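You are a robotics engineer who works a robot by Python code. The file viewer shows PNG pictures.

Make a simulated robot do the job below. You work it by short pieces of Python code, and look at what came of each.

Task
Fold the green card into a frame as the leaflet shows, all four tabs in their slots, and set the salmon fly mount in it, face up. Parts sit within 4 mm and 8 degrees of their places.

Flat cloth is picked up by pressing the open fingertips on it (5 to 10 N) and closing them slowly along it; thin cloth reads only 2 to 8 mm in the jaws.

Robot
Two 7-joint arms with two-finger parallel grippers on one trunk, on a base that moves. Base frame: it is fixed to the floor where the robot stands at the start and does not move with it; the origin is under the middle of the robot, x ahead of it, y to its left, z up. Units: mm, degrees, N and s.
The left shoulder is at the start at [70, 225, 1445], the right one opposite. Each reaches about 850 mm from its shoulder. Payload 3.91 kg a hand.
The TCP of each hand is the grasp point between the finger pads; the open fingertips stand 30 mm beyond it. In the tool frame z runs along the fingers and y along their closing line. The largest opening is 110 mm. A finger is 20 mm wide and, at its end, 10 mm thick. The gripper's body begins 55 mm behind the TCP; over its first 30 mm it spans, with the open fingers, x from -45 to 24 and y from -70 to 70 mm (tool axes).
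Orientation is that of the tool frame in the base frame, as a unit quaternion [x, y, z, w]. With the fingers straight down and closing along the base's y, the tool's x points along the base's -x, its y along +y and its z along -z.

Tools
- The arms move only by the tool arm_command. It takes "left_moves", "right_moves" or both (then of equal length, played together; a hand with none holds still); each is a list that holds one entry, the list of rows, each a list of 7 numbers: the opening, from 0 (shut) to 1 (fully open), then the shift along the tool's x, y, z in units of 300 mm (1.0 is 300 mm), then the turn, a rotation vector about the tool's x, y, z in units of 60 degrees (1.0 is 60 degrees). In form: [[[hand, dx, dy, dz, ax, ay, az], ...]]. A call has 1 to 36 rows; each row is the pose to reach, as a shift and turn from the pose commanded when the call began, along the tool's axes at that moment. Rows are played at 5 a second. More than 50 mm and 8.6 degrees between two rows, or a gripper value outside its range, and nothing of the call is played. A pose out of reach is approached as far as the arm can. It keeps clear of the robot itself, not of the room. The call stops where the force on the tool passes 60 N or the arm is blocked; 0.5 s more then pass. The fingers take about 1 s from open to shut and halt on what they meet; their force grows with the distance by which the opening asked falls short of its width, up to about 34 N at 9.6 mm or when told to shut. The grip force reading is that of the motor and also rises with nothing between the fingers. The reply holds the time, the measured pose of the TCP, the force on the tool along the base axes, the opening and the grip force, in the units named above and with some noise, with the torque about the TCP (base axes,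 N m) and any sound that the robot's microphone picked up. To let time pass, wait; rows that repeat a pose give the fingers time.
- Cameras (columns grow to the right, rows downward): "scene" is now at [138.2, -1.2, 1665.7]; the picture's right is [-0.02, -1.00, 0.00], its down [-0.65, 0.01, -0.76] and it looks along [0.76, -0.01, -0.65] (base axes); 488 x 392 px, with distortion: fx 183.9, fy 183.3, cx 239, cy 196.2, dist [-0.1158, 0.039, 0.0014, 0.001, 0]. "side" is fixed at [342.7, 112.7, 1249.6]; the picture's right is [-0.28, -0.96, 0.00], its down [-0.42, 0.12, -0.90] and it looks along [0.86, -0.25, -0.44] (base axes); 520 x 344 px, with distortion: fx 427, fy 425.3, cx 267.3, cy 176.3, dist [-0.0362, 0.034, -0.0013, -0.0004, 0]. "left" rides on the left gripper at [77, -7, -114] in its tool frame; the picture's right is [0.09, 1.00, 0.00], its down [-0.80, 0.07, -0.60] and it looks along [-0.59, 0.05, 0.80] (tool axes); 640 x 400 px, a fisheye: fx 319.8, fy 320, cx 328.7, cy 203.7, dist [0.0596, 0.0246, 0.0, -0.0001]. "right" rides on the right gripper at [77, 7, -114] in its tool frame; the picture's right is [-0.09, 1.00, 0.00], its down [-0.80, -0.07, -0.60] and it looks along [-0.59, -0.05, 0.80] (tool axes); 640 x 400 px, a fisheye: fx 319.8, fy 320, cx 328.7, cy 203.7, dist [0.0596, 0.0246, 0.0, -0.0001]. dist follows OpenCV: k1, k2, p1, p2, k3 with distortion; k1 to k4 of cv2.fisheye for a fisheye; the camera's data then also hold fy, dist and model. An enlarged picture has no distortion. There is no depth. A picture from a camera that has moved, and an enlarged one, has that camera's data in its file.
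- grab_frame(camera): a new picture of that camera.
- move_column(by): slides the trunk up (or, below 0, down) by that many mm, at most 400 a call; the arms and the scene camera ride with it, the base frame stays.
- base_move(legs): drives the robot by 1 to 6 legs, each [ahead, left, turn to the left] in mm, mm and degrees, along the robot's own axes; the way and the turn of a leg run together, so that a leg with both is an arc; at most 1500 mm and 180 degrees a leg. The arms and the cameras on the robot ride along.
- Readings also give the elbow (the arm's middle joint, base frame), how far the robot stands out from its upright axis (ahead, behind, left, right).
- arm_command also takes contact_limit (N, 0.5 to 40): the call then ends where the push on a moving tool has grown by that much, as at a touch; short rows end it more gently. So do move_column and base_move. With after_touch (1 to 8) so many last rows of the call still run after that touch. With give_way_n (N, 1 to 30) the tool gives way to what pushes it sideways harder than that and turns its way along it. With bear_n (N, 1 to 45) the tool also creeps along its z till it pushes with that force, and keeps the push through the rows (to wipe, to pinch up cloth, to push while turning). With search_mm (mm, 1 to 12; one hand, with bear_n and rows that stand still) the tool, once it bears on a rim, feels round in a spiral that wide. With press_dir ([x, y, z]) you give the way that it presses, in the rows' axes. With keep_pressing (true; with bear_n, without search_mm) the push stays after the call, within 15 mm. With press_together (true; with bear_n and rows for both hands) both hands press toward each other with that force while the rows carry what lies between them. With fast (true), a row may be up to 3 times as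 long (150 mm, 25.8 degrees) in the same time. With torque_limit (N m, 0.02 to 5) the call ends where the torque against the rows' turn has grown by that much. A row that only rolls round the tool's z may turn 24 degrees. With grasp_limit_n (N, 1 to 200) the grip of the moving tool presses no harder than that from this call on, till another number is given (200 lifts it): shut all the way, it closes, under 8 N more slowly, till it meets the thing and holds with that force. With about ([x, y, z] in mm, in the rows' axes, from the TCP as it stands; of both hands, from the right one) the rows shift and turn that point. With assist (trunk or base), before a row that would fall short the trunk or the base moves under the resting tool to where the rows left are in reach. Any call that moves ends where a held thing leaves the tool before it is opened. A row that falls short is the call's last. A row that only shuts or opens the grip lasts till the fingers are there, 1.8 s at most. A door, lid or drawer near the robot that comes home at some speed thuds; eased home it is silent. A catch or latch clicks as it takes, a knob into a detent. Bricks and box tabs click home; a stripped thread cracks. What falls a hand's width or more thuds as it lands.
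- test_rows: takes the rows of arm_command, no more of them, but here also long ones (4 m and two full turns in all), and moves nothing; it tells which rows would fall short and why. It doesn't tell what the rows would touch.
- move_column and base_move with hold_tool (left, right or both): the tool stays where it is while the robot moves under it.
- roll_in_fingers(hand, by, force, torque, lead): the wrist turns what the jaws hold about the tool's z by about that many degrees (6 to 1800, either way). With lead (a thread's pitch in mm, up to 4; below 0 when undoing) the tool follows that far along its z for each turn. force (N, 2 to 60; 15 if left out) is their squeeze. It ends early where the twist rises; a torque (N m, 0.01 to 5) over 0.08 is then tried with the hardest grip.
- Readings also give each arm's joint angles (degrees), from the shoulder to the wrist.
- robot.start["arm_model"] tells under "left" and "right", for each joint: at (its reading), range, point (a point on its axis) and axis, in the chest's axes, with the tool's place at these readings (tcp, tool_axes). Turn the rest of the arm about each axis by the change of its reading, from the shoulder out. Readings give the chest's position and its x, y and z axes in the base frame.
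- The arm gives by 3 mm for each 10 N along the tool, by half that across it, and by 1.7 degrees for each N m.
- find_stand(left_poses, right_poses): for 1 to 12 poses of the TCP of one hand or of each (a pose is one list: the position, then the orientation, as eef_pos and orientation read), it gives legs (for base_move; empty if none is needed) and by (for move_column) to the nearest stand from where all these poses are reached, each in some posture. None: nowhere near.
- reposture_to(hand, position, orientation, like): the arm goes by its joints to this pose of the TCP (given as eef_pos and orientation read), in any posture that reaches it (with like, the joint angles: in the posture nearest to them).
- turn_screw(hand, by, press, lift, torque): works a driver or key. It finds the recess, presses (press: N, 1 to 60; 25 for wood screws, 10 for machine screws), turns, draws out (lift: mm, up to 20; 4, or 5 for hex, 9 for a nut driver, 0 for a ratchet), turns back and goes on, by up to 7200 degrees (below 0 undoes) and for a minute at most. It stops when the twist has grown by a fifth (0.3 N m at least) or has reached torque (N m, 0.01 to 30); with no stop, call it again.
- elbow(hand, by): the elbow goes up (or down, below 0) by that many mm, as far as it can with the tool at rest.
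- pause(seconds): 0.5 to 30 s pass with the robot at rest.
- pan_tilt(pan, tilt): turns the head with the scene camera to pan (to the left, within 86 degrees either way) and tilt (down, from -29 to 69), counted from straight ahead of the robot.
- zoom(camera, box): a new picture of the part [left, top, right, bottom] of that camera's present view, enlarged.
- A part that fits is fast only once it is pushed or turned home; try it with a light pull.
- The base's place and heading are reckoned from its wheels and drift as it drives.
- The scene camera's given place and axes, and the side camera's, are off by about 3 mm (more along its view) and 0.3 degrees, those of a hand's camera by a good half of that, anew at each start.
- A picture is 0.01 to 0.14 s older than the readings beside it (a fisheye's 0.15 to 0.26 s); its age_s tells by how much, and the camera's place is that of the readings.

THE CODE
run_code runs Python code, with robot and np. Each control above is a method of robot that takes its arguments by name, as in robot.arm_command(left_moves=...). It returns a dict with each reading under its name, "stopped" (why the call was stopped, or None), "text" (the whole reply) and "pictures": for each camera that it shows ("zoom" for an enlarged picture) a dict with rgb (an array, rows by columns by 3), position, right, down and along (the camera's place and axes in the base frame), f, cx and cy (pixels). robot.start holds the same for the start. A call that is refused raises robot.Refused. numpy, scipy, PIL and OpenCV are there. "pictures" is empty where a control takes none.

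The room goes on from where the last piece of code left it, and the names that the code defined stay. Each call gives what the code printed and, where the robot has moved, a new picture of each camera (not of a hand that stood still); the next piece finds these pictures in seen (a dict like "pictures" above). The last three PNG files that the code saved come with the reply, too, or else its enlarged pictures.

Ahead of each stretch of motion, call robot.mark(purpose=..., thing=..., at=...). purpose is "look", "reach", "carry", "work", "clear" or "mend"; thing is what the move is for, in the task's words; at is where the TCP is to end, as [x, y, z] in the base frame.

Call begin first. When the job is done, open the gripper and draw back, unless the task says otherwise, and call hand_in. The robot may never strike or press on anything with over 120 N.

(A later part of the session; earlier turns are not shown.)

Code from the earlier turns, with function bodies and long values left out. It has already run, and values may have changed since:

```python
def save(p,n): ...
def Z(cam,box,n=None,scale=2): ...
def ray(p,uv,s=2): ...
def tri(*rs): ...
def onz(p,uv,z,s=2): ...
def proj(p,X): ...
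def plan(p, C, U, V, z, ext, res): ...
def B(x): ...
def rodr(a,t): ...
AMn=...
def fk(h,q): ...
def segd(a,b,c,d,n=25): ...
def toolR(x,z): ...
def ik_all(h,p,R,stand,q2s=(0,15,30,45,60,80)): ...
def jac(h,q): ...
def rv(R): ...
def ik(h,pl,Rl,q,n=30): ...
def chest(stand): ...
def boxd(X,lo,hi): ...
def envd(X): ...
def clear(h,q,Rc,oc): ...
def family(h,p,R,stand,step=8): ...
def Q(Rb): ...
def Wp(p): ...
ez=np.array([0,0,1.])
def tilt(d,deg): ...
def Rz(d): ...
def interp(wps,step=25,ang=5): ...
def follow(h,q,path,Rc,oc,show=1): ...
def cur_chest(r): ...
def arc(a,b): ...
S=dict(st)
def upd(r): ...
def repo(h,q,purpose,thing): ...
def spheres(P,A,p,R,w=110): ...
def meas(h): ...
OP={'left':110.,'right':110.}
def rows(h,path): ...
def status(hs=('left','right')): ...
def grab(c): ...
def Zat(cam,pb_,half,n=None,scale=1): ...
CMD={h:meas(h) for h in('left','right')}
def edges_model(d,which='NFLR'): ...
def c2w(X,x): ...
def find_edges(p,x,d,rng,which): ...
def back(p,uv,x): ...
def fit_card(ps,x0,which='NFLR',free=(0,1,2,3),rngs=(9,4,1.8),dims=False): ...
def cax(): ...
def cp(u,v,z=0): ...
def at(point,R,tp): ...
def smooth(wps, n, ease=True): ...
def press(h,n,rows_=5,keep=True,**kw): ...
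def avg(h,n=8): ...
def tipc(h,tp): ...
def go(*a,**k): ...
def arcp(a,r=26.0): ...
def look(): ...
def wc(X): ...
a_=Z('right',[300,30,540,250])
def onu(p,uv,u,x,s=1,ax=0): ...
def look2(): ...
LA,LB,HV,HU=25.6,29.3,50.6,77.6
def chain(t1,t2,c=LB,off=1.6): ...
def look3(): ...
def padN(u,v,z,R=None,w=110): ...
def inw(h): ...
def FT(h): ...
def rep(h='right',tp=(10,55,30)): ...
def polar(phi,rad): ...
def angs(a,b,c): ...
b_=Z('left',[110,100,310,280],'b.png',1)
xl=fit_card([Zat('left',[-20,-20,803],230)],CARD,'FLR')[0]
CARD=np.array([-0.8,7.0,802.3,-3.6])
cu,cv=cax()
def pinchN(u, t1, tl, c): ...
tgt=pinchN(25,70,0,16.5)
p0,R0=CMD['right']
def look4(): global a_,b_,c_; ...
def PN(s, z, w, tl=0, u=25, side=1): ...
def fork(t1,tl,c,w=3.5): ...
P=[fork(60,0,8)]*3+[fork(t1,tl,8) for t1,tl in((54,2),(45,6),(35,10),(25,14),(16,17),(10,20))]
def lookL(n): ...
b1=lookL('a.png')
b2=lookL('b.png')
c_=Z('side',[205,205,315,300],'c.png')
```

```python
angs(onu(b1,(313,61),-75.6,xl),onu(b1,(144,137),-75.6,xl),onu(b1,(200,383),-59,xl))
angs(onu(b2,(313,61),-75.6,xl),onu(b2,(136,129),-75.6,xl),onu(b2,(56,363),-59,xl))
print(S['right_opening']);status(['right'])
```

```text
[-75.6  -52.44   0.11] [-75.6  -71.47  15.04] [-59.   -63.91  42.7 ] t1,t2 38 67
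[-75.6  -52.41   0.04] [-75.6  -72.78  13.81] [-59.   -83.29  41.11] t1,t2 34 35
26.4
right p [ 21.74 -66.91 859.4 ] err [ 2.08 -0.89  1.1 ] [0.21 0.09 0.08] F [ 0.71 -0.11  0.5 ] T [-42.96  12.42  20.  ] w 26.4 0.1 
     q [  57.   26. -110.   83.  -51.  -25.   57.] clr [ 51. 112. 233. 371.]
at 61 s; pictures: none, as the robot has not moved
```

```python
def envd(X):
    du=np.maximum(0,np.maximum(-134-X[:,0],X[:,0]-284));Y=X[:,1:]
    def sd(a,b):
        a=np.array(a,float);b=np.array(b,float);t=np.clip((Y-a)@(b-a)/((b-a)@(b-a)),0,1);return np.linalg.norm(Y-a-t[:,None]*(b-a),axis=1)
    dl=np.hypot(du,sd((-211,1068),(-364,804)))
    dw=np.hypot(np.maximum(0,np.minimum(abs(X[:,0]+55),abs(X[:,0]-200))-4),sd((-185,806),(-260,980)))
    return np.stack([np.minimum(dl,dw),122-X[:,1],boxd(X,np.array([-510,42,805]),np.array([-254,68,1022])),boxd(X,np.array([-640,-330,805]),np.array([-380,-250,990]))],1)
def BK(s,z,w,tl=0,u=25):
    R=toolR(cu,tilt(-cv,tl));return at(cp(u,-HV-s,z),R,[0,-w/2-10,30])+(w,)
P=smooth([(*CMD['right'],26),PN(37,44,24),BK(18,49,20),BK(35,47,20),BK(37.5,36,20)],9)
s,z=chain(36,37);P.append(BK(s-1.5,z-4.5,20));s,z=chain(41,41);P.append(BK(s-1.5,z-4.5,20))
for t in((46,47),(52,58),(59,70),(67,80),(77,87),(88,92)):
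    s,z=chain(*t,24);P.append(BK(s-1.5,z+0.5,20))
Rc,oc=cur_chest(S);res=follow('right',S['right_joint angles'],[p[:2] for p in P],Rc,oc,0);print(np.min([c for q,c in res],0))
if np.min([c for q,c in res])>12:
    r=go(right=P,purpose='work',quiet=True);rep(tp=(0,-20,30));look4()
```

```text
[ 54.16  83.37 227.38 358.39]
t 65.1 tip [ 26.45 -25.95  30.71] F,T [-0.96 -0.38  3.1 ] [59.66 41.71 20.  ] cz 1445.6
at 65 s; pictures: scene, right, side, a.png, b.png, c.png
```

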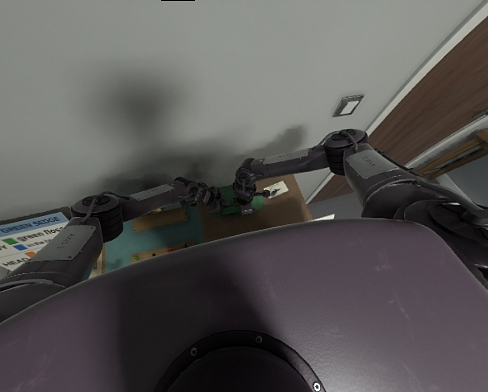

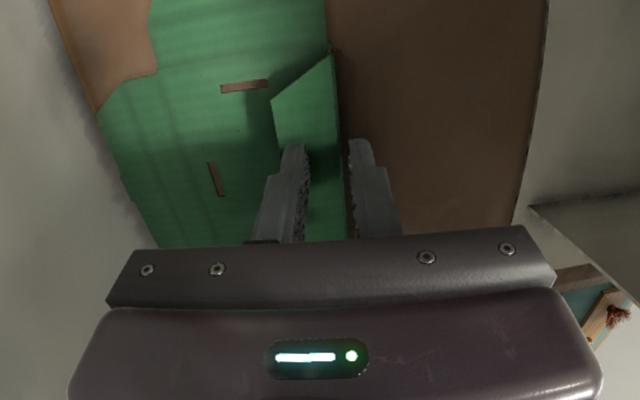

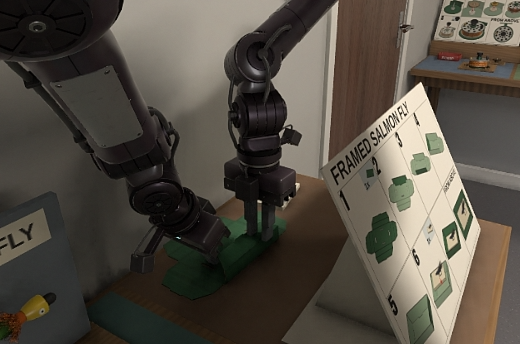

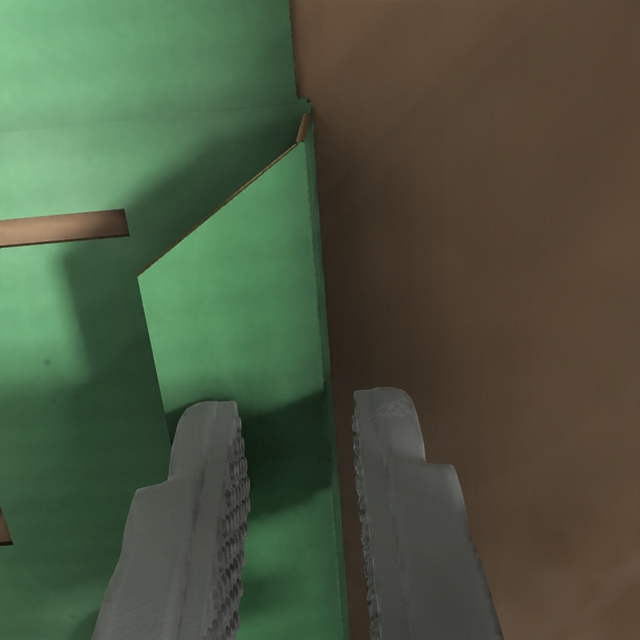

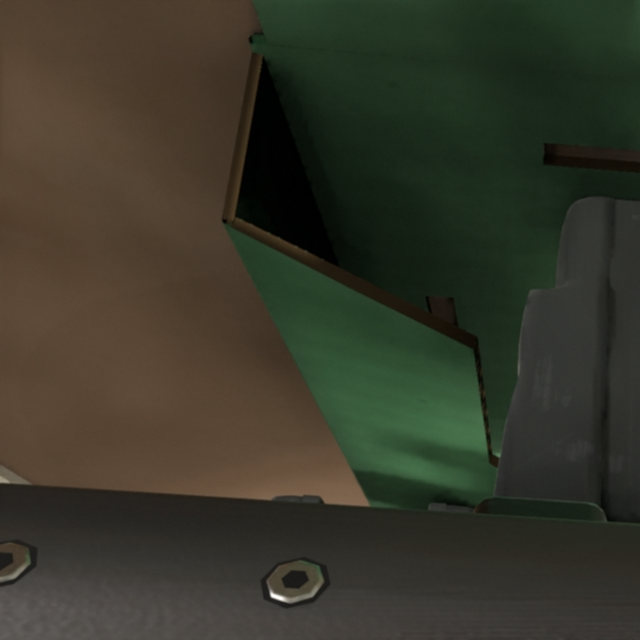

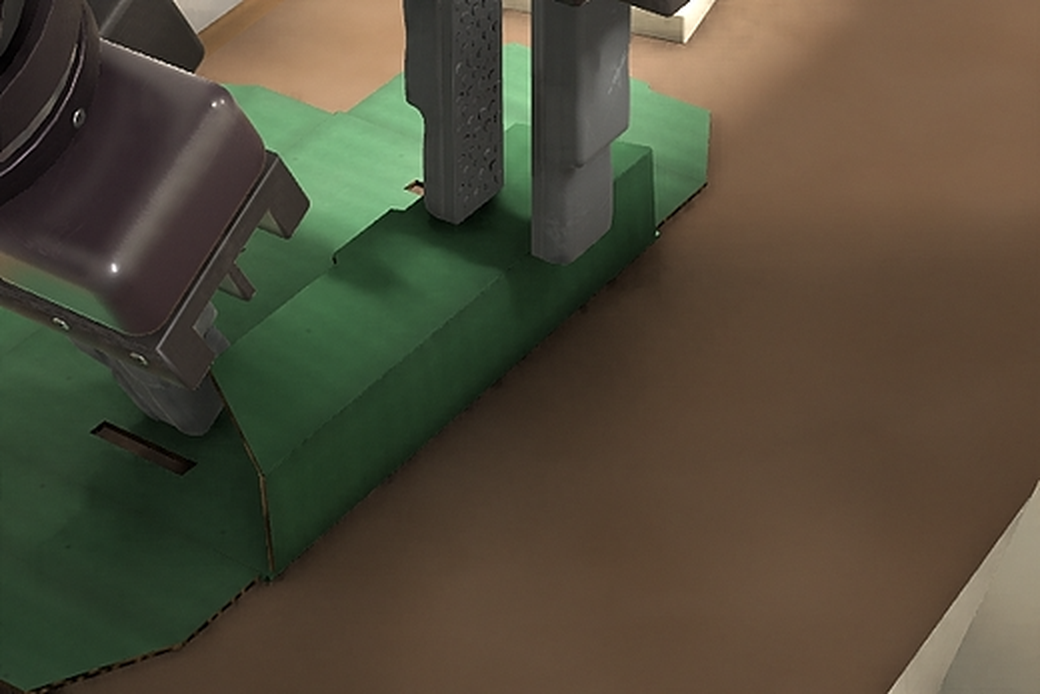

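```python
def IP(s,z,w,tl=0,u=25): return PN(s,z,w,tl,u,side=-1)
P=[IP(-14.6,24,20),IP(-14.2,20.5,20),IP(-13.2,17.5,17),IP(-12,15.3,17),IP(-11,13.8,14),IP(-10.3,13,14)]
r=go(right=P,purpose='work',thing='tab of the first long side',quiet=True);rep(tp=(0,-S['right_opening']/2,30));print(S['right_opening'],S['right_finger_force']);look4()
```

```text
t 66.7 tip [ 25.64 -39.17  15.76] F,T [1.71 1.31 4.5 ] [ 73.25 -20.86 -10.  ] cz 1445.6
14.6 0.8
at 67 s; pictures: scene, right, side, a.png, b.png, c.png
```

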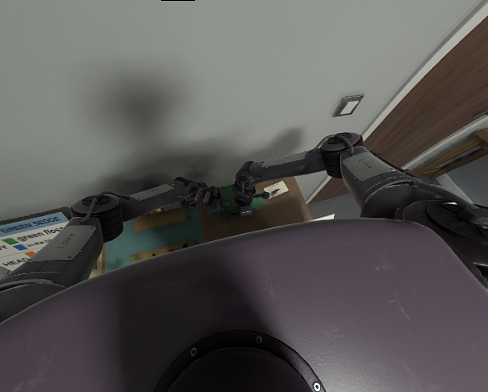

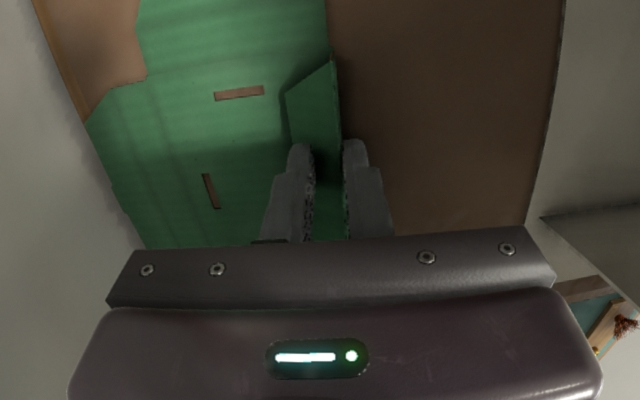

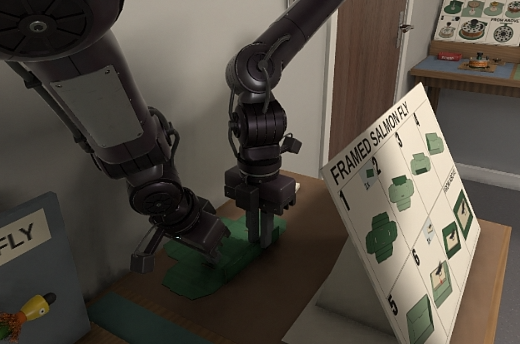

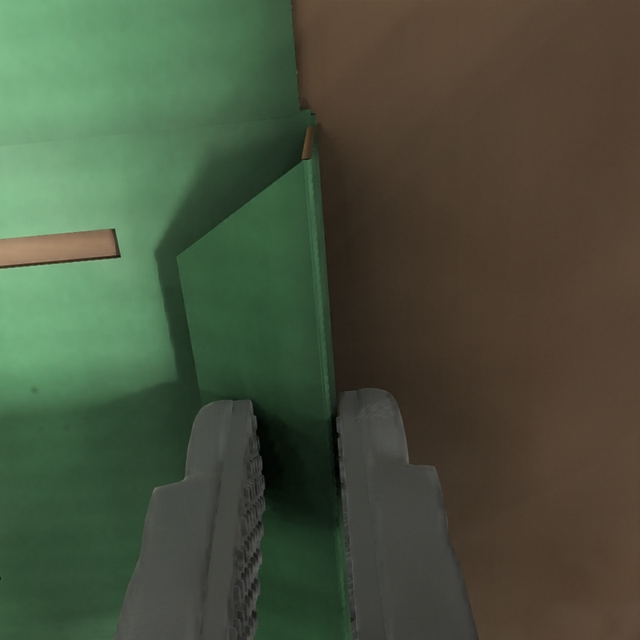

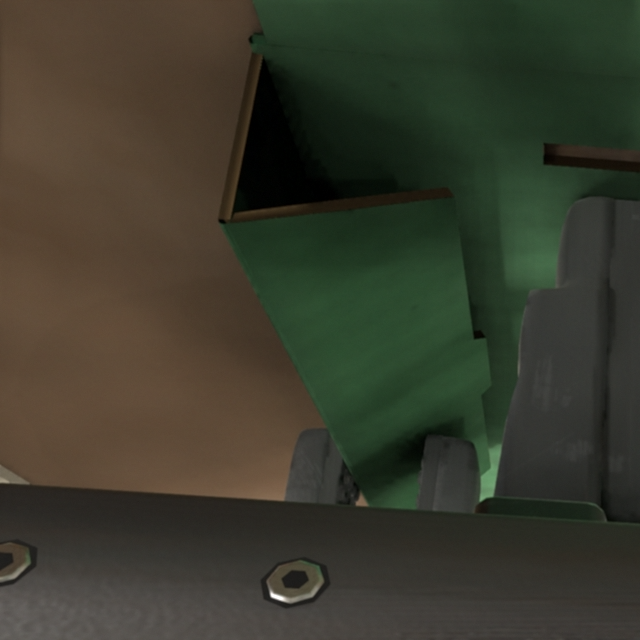

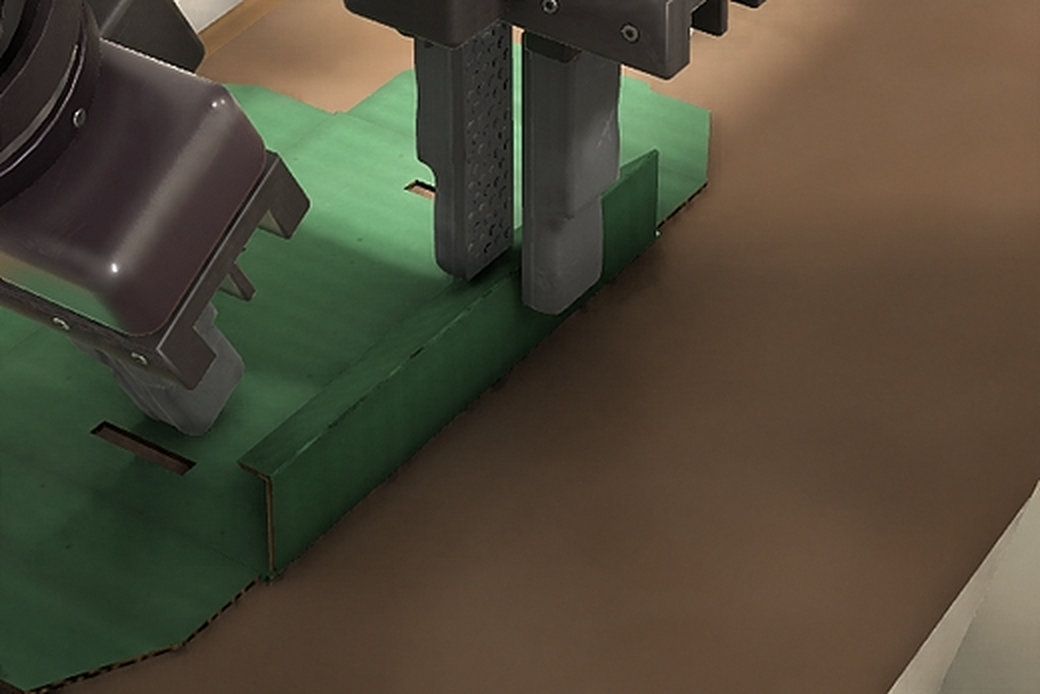

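```python
angs(onu(b_,(262,58),-75.6,xl),onu(b_,(233,213),-75.6,xl),onu(b_,(447,188),-59,xl))
P=[IP(-9.6,11,14),IP(-9,9.3,14),IP(-8.5,8,14)]
r=go(right=P,quiet=True);rep(tp=(0,-S['right_opening']/2,30));print(S['right_opening'],S['right_finger_force']);look4()
```

```text
[-75.6  -51.17   0.39] [-75.6  -50.32  23.77] [-59.   -28.34   6.65] t1,t2 92 126
TEXT ['heard: click']
t 67.8 tip [ 25.6  -40.1    9.04] F,T [0.34 1.53 3.1 ] [109.14 -24.26  20.  ] cz 1445.5
13.9 0.6
at 68 s; pictures: scene, right, side, a.png, b.png, c.png
```

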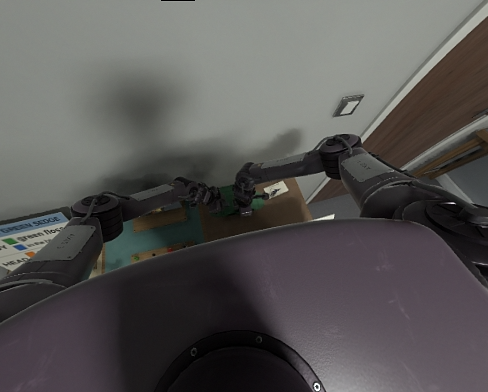

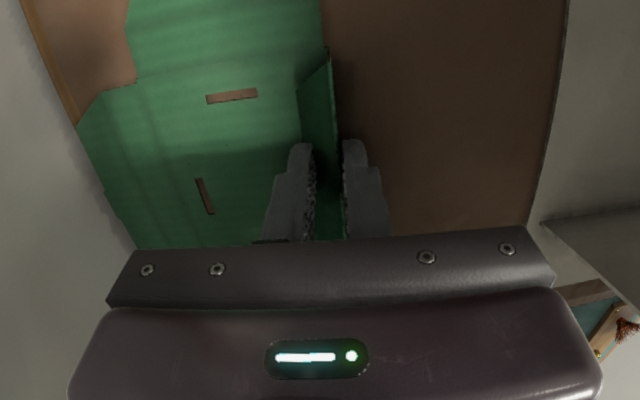

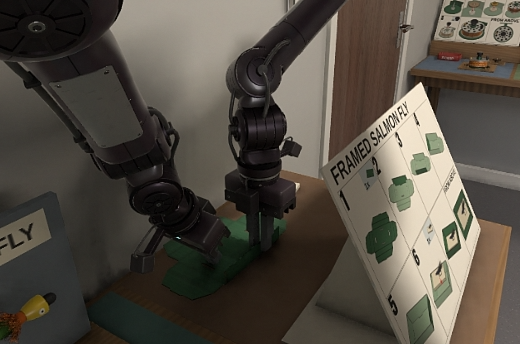

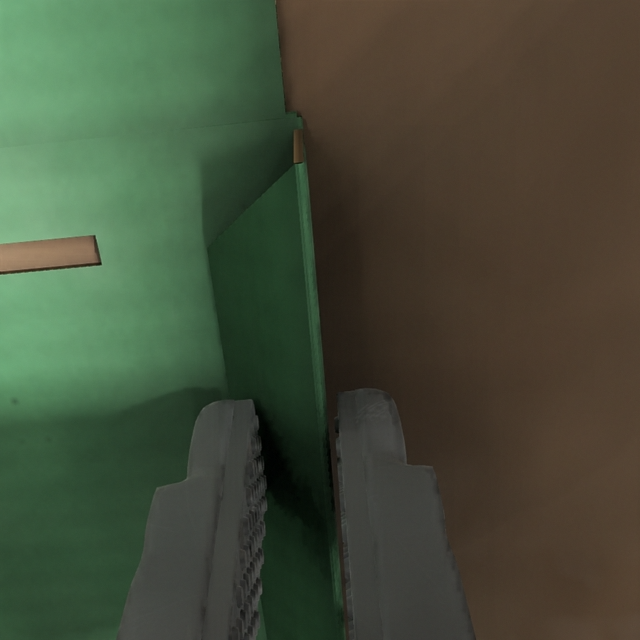

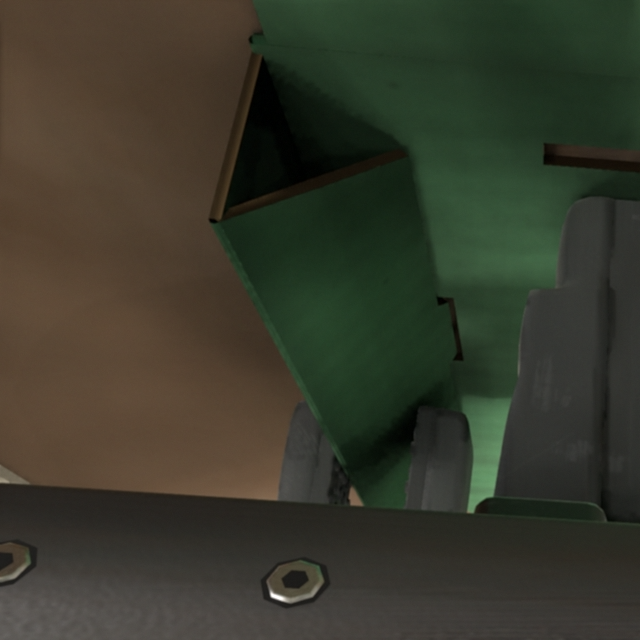

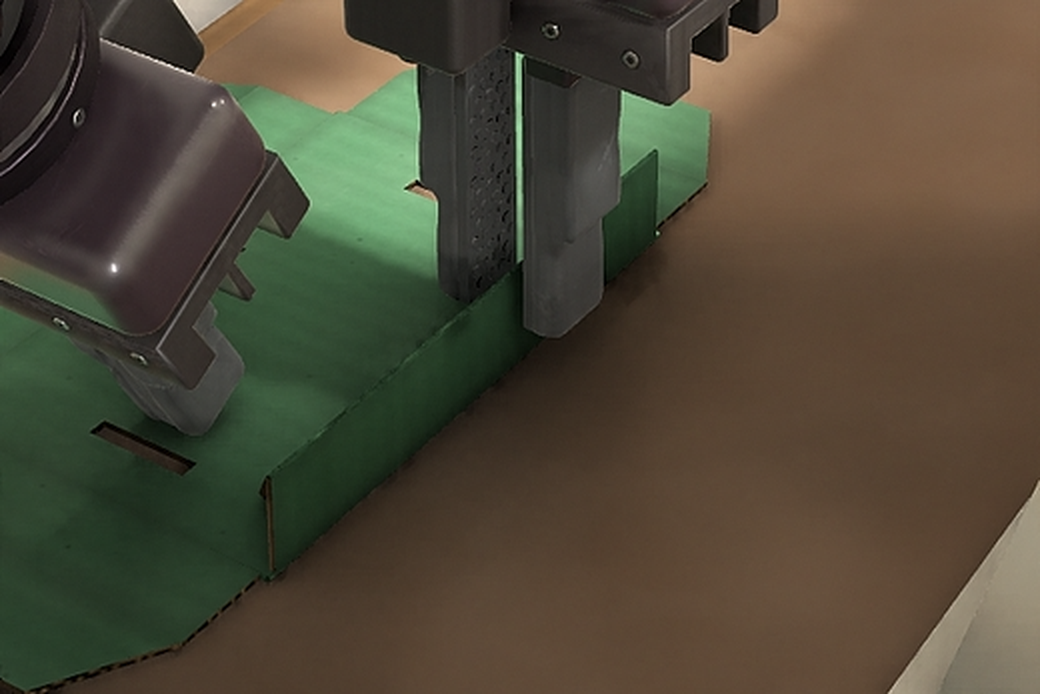

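```python
pl,Rl=CMD['left'];pr,Rr=CMD['right'];D=np.array([0,-66,0.])
PL=[(pl+ez*h,Rl) for h in(6,12,15)];PR=[(pr+ez*h,Rr) for h in(0.8,1.5,1.5)]
r=go(PL,PR,purpose='carry',quiet=True);rep(tp=(0,-7,30));rep('left',(10,0,30))
PL=smooth([CMD['left'],(CMD['left'][0]+D,Rl)],8);PR=smooth([CMD['right'],(CMD['right'][0]+D,Rr)],8)
Rc,oc=cur_chest(S)
for h,P in(('left',PL),('right',PR)): print(np.min([c for q,c in follow(h,S[h+'_joint angles'],P,Rc,oc,0)],0))
if FT('left')[0][2]<1.5:
    r=go(PL,PR);Z('right',[230,20,440,230],'a.png',1);Z('left',[150,80,330,250],'b.png',1)
    x0=CARD+[0,-66,1,0];print(fit_card([Zat('left',[-20,-60,803],230)],x0,'FLR'),fit_card([Zat('right',[0,-60,803],230)],x0,'FLR'))
```

```text
t 69.5 tip [ 25.14 -44.07   9.91] F,T [-0.52 -0.48  0.3 ] [-23.28  18.92  30.  ] cz 1444.8
t 69.5 tip [-50.26  -4.1   -0.49] F,T [-1.01  0.18 -0.2 ] [-10.67  34.44  10.  ] cz 1444.8
[ 54.54  45.39  36.19 211.57]
[ 53.03  90.96 227.96 360.2 ]
t 71.5 chest z 1445.5
left p [-58.22 -61.85 833.9 ] err [-1.53 -3.34 -5.4 ] [ 0.14  0.03 -0.03] F [-0.44  0.27 -0.1 ] T [-14.7   13.56  10.  ] w 0.0 26.1 
     q [  50.   18. -109.   70.  -26.   -4.   40.] clr [ 49. 112.  60. 205.]
right p [  20.42 -111.55  841.8 ] err [-0.65 -1.98  0.  ] [ 0.04 -0.11 -0.02] F [-0.62 -0.52  0.9 ] T [ 49.17   9.06 -10.  ] w 13.8 0.1 
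     q [  53.   28. -112.   87.  -48.  -30.   58.] clr [ 48. 148. 250. 359.]
(array([ -1.9 , -64.11, 804.5 ,  -4.67]), 0.11, 81) (array([ -3.72, -63.29, 802.97,  -4.96]), 0.08, 53)
at 72 s; pictures: scene, right, left, side, a.png, b.png
```

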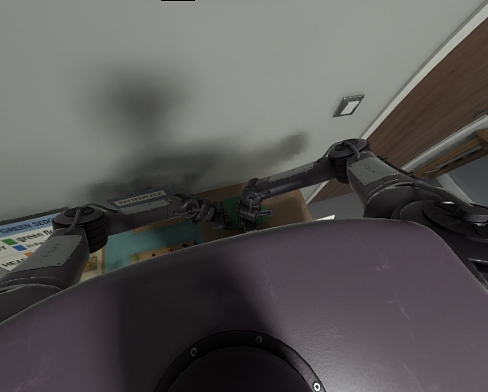

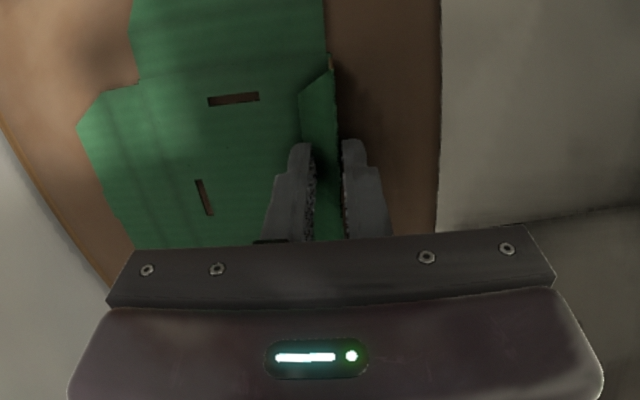

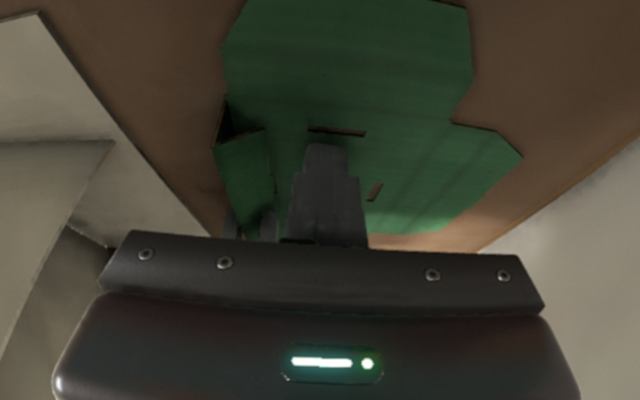

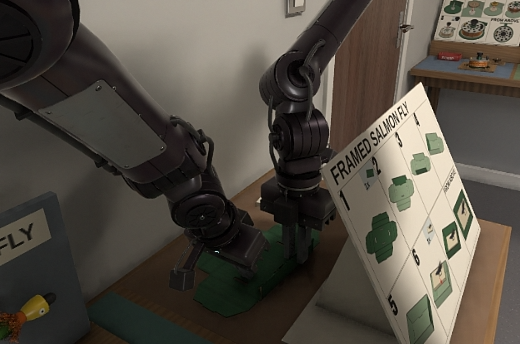

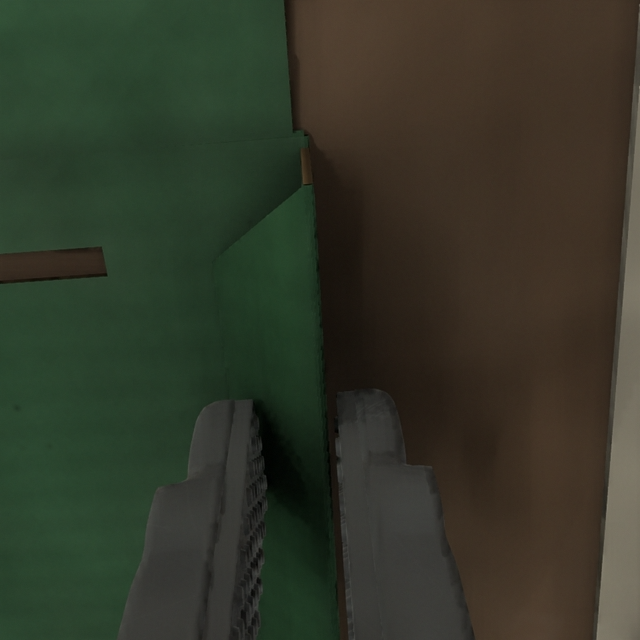

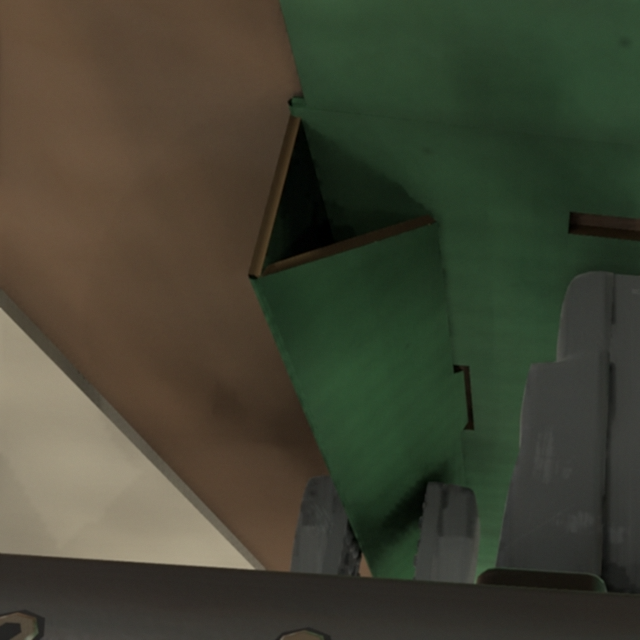

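```python
CARD=np.array([-3.2,-63.5,802.3,-4.85]);cu,cv=cax()
CMD={h:meas(h) for h in CMD}
FL={}
def setflap(h,o,H,a,xs):
    # o: outward (card frame), a: offset along the crease (card frame), xs: tool x (card frame)
    FL.update(h=h,o=np.array(o,float),H=H,a=np.array(a,float),x=np.array(xs,float));FL['sg']=np.sign(np.cross(-ez,FL['x'])@FL['o'])
def ftp(kind,w): return [0,FL['sg']*{'o':w/2,'m':0,'i':-w/2,'b':-w/2-10}[kind],30]
def F_(kind,s,z,w,tl=0):
    M=Rz(CARD[3]);R=toolR(M@FL['x'],tilt(M@FL['o'],tl));return at(CARD[:3]+M@(FL['a']+FL['o']*(FL['H']+s)+ez*z),R,ftp(kind,w))+(w,)
def frep(kind='o'):
    h=FL['h'];t=tipc(h,ftp(kind,S[h+'_opening']));F,T=FT(h);R=Rz(CARD[3]).T@meas(h)[1]
    o=dict(s=t@FL['o']-FL['H'],z=t[2],a=t@FL['x'],tl=np.degrees(np.arcsin(R[:,2]@FL['o'])),N=F@FL['o'],Fz=F[2],Fa=F@FL['x'],w=S[h+'_opening']);print('t',S['time'],kind,{k:round(float(v),1) for k,v in o.items()});return o
def mincl(h,P):
    Rc,oc=cur_chest(S);res=follow(h,S[h+'_joint angles'],[p[:2] for p in P],Rc,oc,0);Qs=np.array([q for q,c in res]);rng=AMn[h]['rng']
    return np.min([c for q,c in res],0).round(),np.minimum(Qs-rng[:,0],rng[:,1]-Qs).min(0).round(),len(res)==len(P)
def fgo(P,kind='o',**k):
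    c=mincl(FL['h'],P)
    assert c[0].min()>5 and c[2],c
    r=go(**{FL['h']:P},quiet=True,**k);return frep(kind)
def ztip(h,kind,half,n,cam=None):
    p,R=meas(h);return Zat(cam or h,p+R@np.array(ftp(kind,S[h+'_opening'])),half,n)
r=press('left',30,rows_=4,purpose='work',quiet=True);rep('left',(10,0,30))
setflap('right',[0,1,0],HV,[27,0,0],[1,0,0])
p,R=CMD['right']
P=smooth([(p,R,20),(p+ez*22,R,30),F_('o',-40,30,50),F_('o',48,16,58,-2),F_('o',58,6,58,-2),F_('o',58,1,58,-2)],13)
print(mincl('right',P));r=go(right=P,test=True)
o=fgo(P,purpose='reach',thing='second long flap')
print(fit_card([Zat('left',[-20,-60,803],230)],CARD,'FLR'),fit_card([Zat('right',[20,0,803],230)],CARD,'FLR'))
ztip('right','o',50,'a.png');ztip('right','o',60,'b.png','left');status()
```

```text
t 72.5 tip [-49.55  -2.15  -1.92] F,T [-6.6  -4.75 31.6 ] [-157.87    8.69   20.  ] cz 1446.2
(array([ 46.,  31., 228., 359.]), array([112.,  39.,  35.,  54.,  31.,  85., 112.]), True)
every row is in reach

t 76.2 o {'s': 58.4, 'z': 1.4, 'a': 27.8, 'tl': -1.6, 'N': 0.1, 'Fz': -0.6, 'Fa': 0.1, 'w': 56.8}
(array([ -0.57, -64.67, 804.41,  -4.82]), 0.09, 75) (array([ -1.74, -61.95, 804.04,  -4.91]), 0.03, 44)
left p [-58.75 -61.1  831.5 ] err [0.14 0.15 8.2 ] [-0.09 -0.58 -0.22] F [-6.55 -4.3  29.  ] T [-141.88    8.44  -10.  ] w 0.0 26.3 
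     q [  49.   18. -109.   69.  -26.   -3.   40.] clr [ 50. 111.  59. 203.]
right p [ 31.59  15.29 834.5 ] err [1.07 0.7  0.21] [0.38 0.19 0.1 ] F [ 0.07  0.07 -0.6 ] T [ 0.  0. 70.] w 56.8 0.1 
     q [  57.   17. -109.   58.  -51.  -11.   47.] clr [146.  32. 229. 415.]
at 76 s; pictures: scene, right, side, a.png, b.png
```

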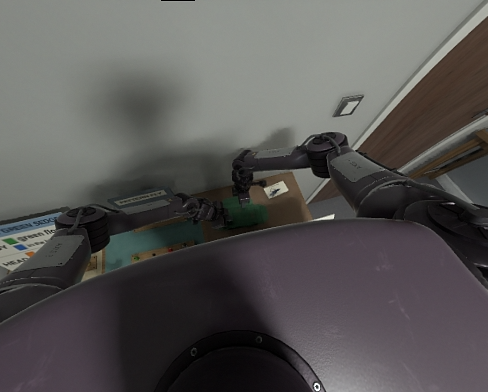

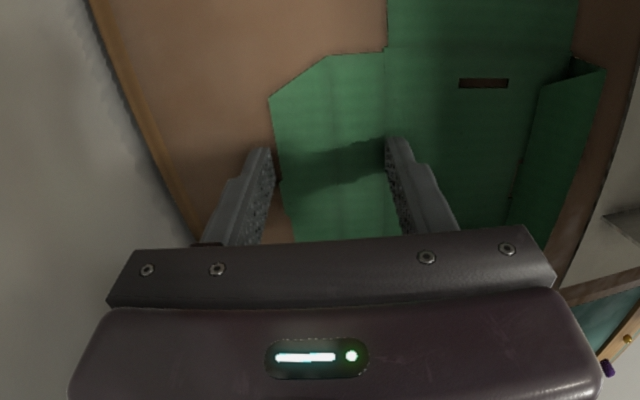

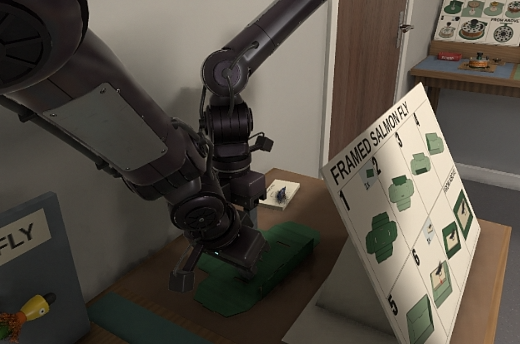

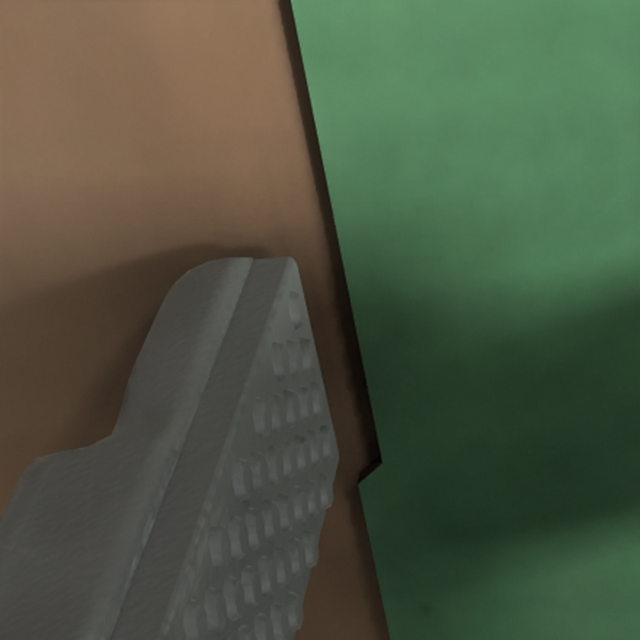

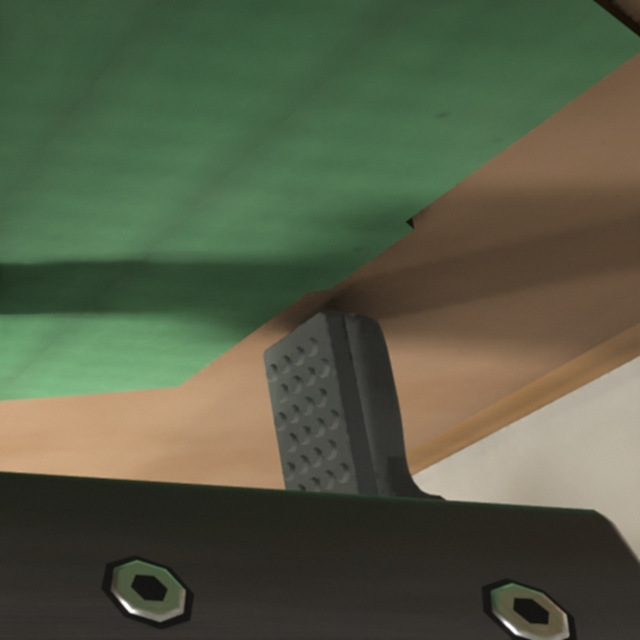

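```python
def nudge(steps,kind='o',**k):
    # steps: (ds,dz[,w]) from the present command
    h=FL['h'];p,R=CMD[h];o_=Rz(CARD[3])@FL['o']
    return fgo([(p+o_*x[0]+ez*x[1],R,x[2] if len(x)>2 else OP[h]) for x in steps],kind,**k)
o=fgo([F_('o',57.5,-0.5,58,-2.3),F_('o',56.5,-1.5,58,-2.5),F_('o',55,-1.7,58,-2.5),F_('o',53.5,-1.7,58,-2.5)],purpose='work',thing='second long flap')
ztip('right','o',50,'a.png');ztip('right','o',60,'b.png','left');print(FT('right'))
```

```text
t 77.4 o {'s': 57.3, 'z': -1.9, 'a': 27.6, 'tl': -2.3, 'N': 3.2, 'Fz': 0.0, 'Fa': 0.3, 'w': 57.1}
(array([0.31, 3.18, 0.  ]), array([93.85, -9.6 , 10.  ]))
at 77 s; pictures: scene, side, a.png, b.png
```

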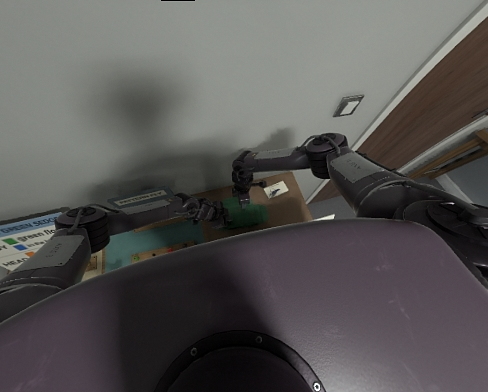

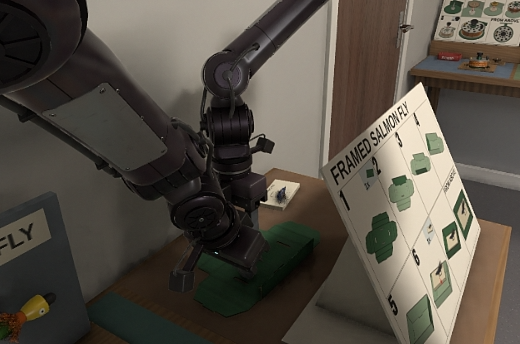

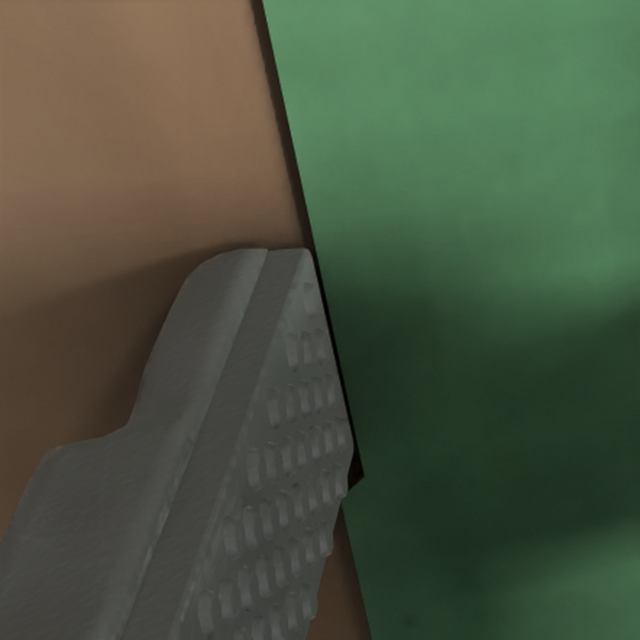

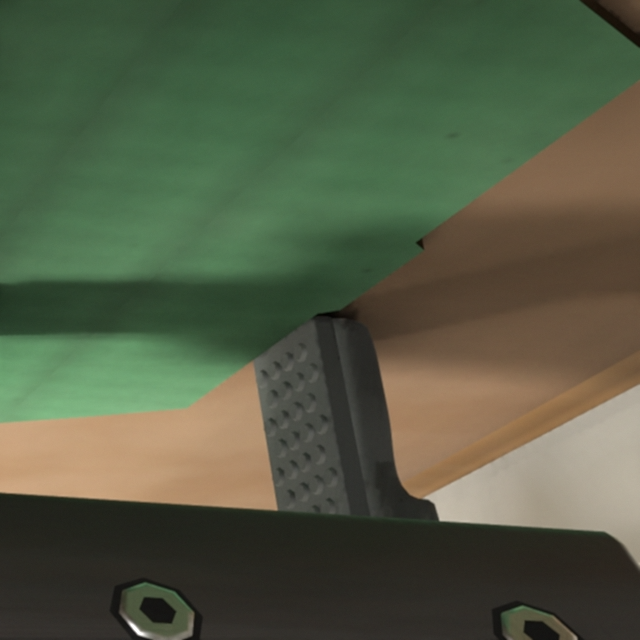

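```python
o=nudge([(0,-1.5),(0,-1.5),(0,1),(-0.1,4),(-0.4,7)])
ztip('right','o',50,'a.png');Z('left',[380,100,540,250],'b.png',1);print(FT('right'))
```

```text
t 78.9 o {'s': 53.5, 'z': 5.6, 'a': 27.7, 'tl': -2.4, 'N': 0.8, 'Fz': -0.2, 'Fa': -0.1, 'w': 57.1}
(array([-0.11,  0.84, -0.2 ]), array([ 15.79, -12.27,  10.  ]))
at 79 s; pictures: scene, right, side, a.png, b.png
```

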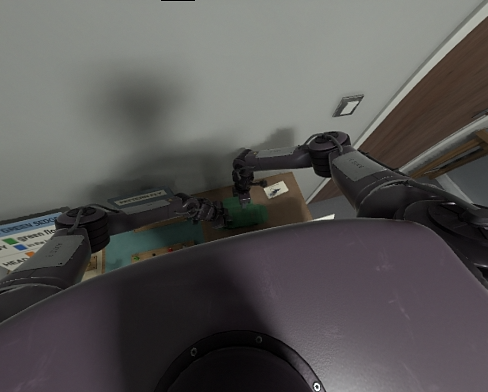

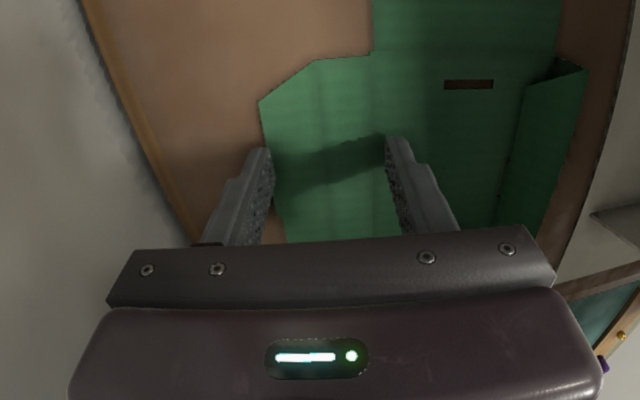

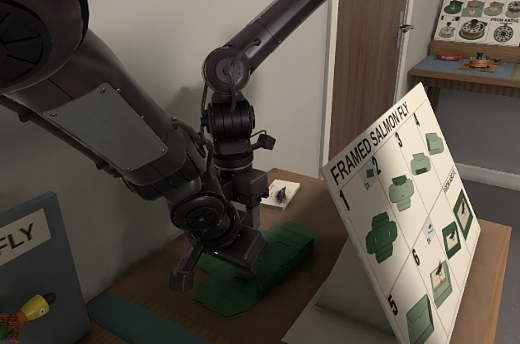

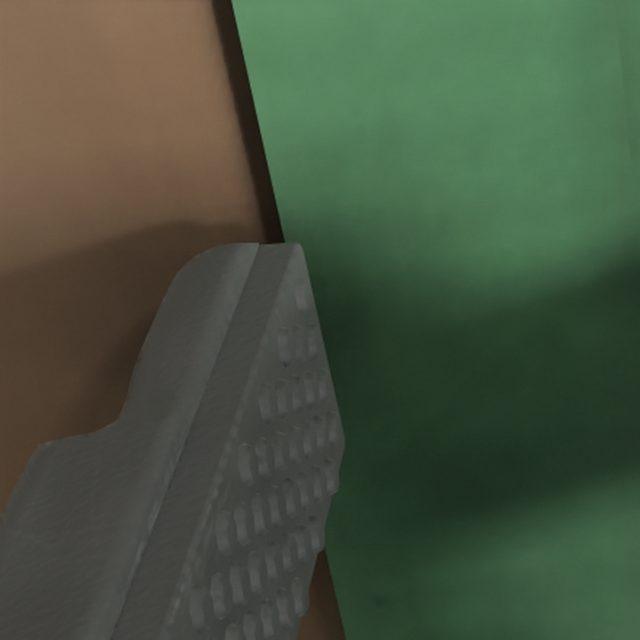

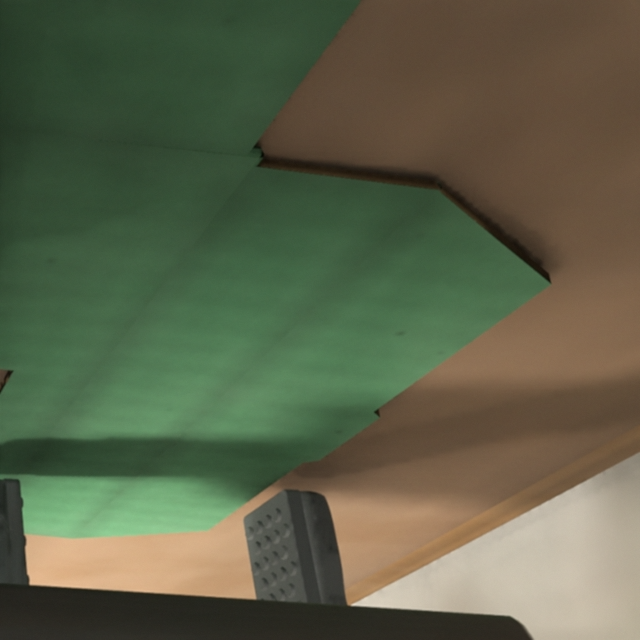

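```python
bb=Z('left',[380,100,540,250]);xl=fit_card([Zat('left',[-20,-60,803],230)],CARD,'LR')[0]
print(xl,onu(bb,(260,165),-75.6,xl),onu(bb,(439,188),-75.6,xl),onu(bb,(550,282),-59,xl))
o=fgo([F_('o',s,z,58,-2.4) for s,z in((57,4.5),(58,1.5),(57.5,-1.6),(56.3,-2.4),(54.8,-2.4),(53.3,-2.2))])
ztip('right','o',50,'a.png');ztip('right','o',60,'b.png','left');print(FT('right'))
```

```text
[ -0.53 -65.03 804.48  -5.06] [-75.6   51.82  -0.48] [-75.6   76.77   0.06] [-59.   105.47   1.26]
t 80.4 o {'s': 56.3, 'z': -2.1, 'a': 28.3, 'tl': -2.3, 'N': 2.6, 'Fz': 0.1, 'Fa': -1.4, 'w': 57.5}
(array([-1.4,  2.6,  0.1]), array([103.45,  84.25,   0.  ]))
at 80 s; pictures: scene, right, side, a.png, b.png
```

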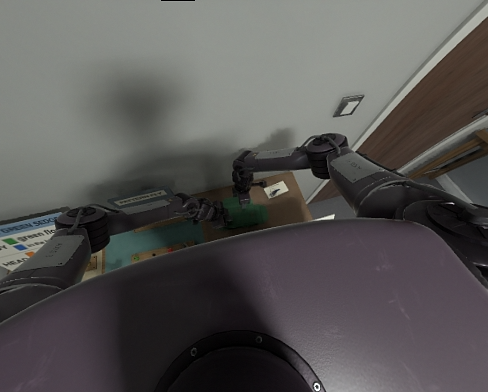

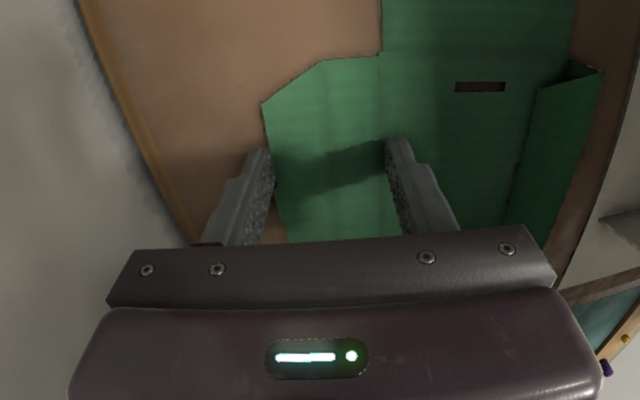

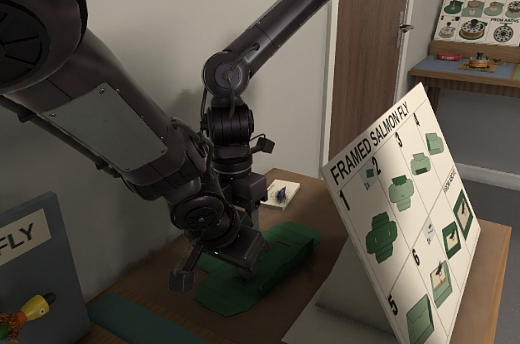

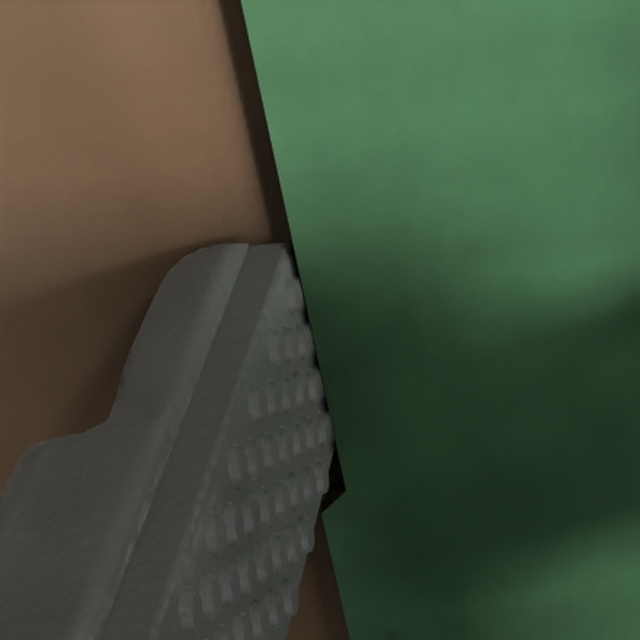

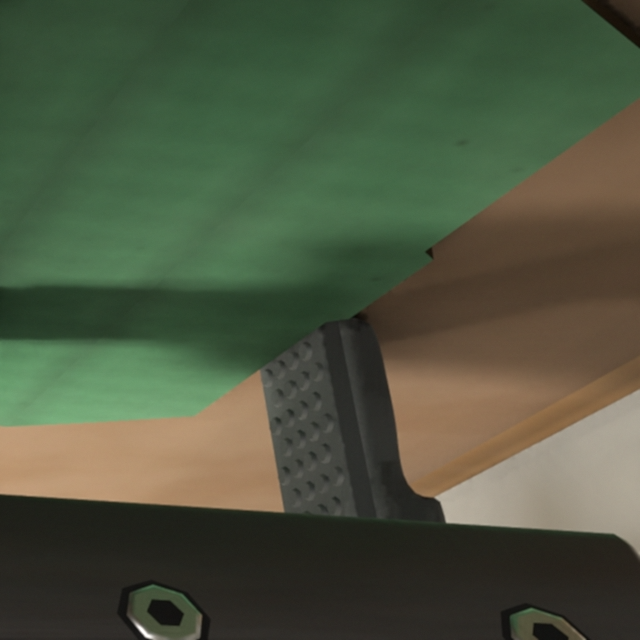

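```python
def liftpath(s0,z0,hs,w,tl,extra=1.6,phis=(3,7,12,18,24,30,36,42)):
    r0=s0-hs-extra;return [F_('o',s0-extra,z0+0.3,w,tl)]+[F_('o',hs+(r0-0.02*f)*np.cos(np.radians(f+2)),z0+(r0+1)*np.sin(np.radians(f)),w,tl) for f in phis]
o=fgo(liftpath(53.3,-2.2,1.3,58,-2.4))
ztip('right','o',60,'a.png');bb=Z('left',[350,100,540,280],'b.png',1)
```

```text
t 82.5 o {'s': 43.1, 'z': 34.0, 'a': 29.8, 'tl': -1.8, 'N': 4.2, 'Fz': 2.0, 'Fa': -1.0, 'w': 57.6}
at 83 s; pictures: scene, right, side, a.png, b.png
```

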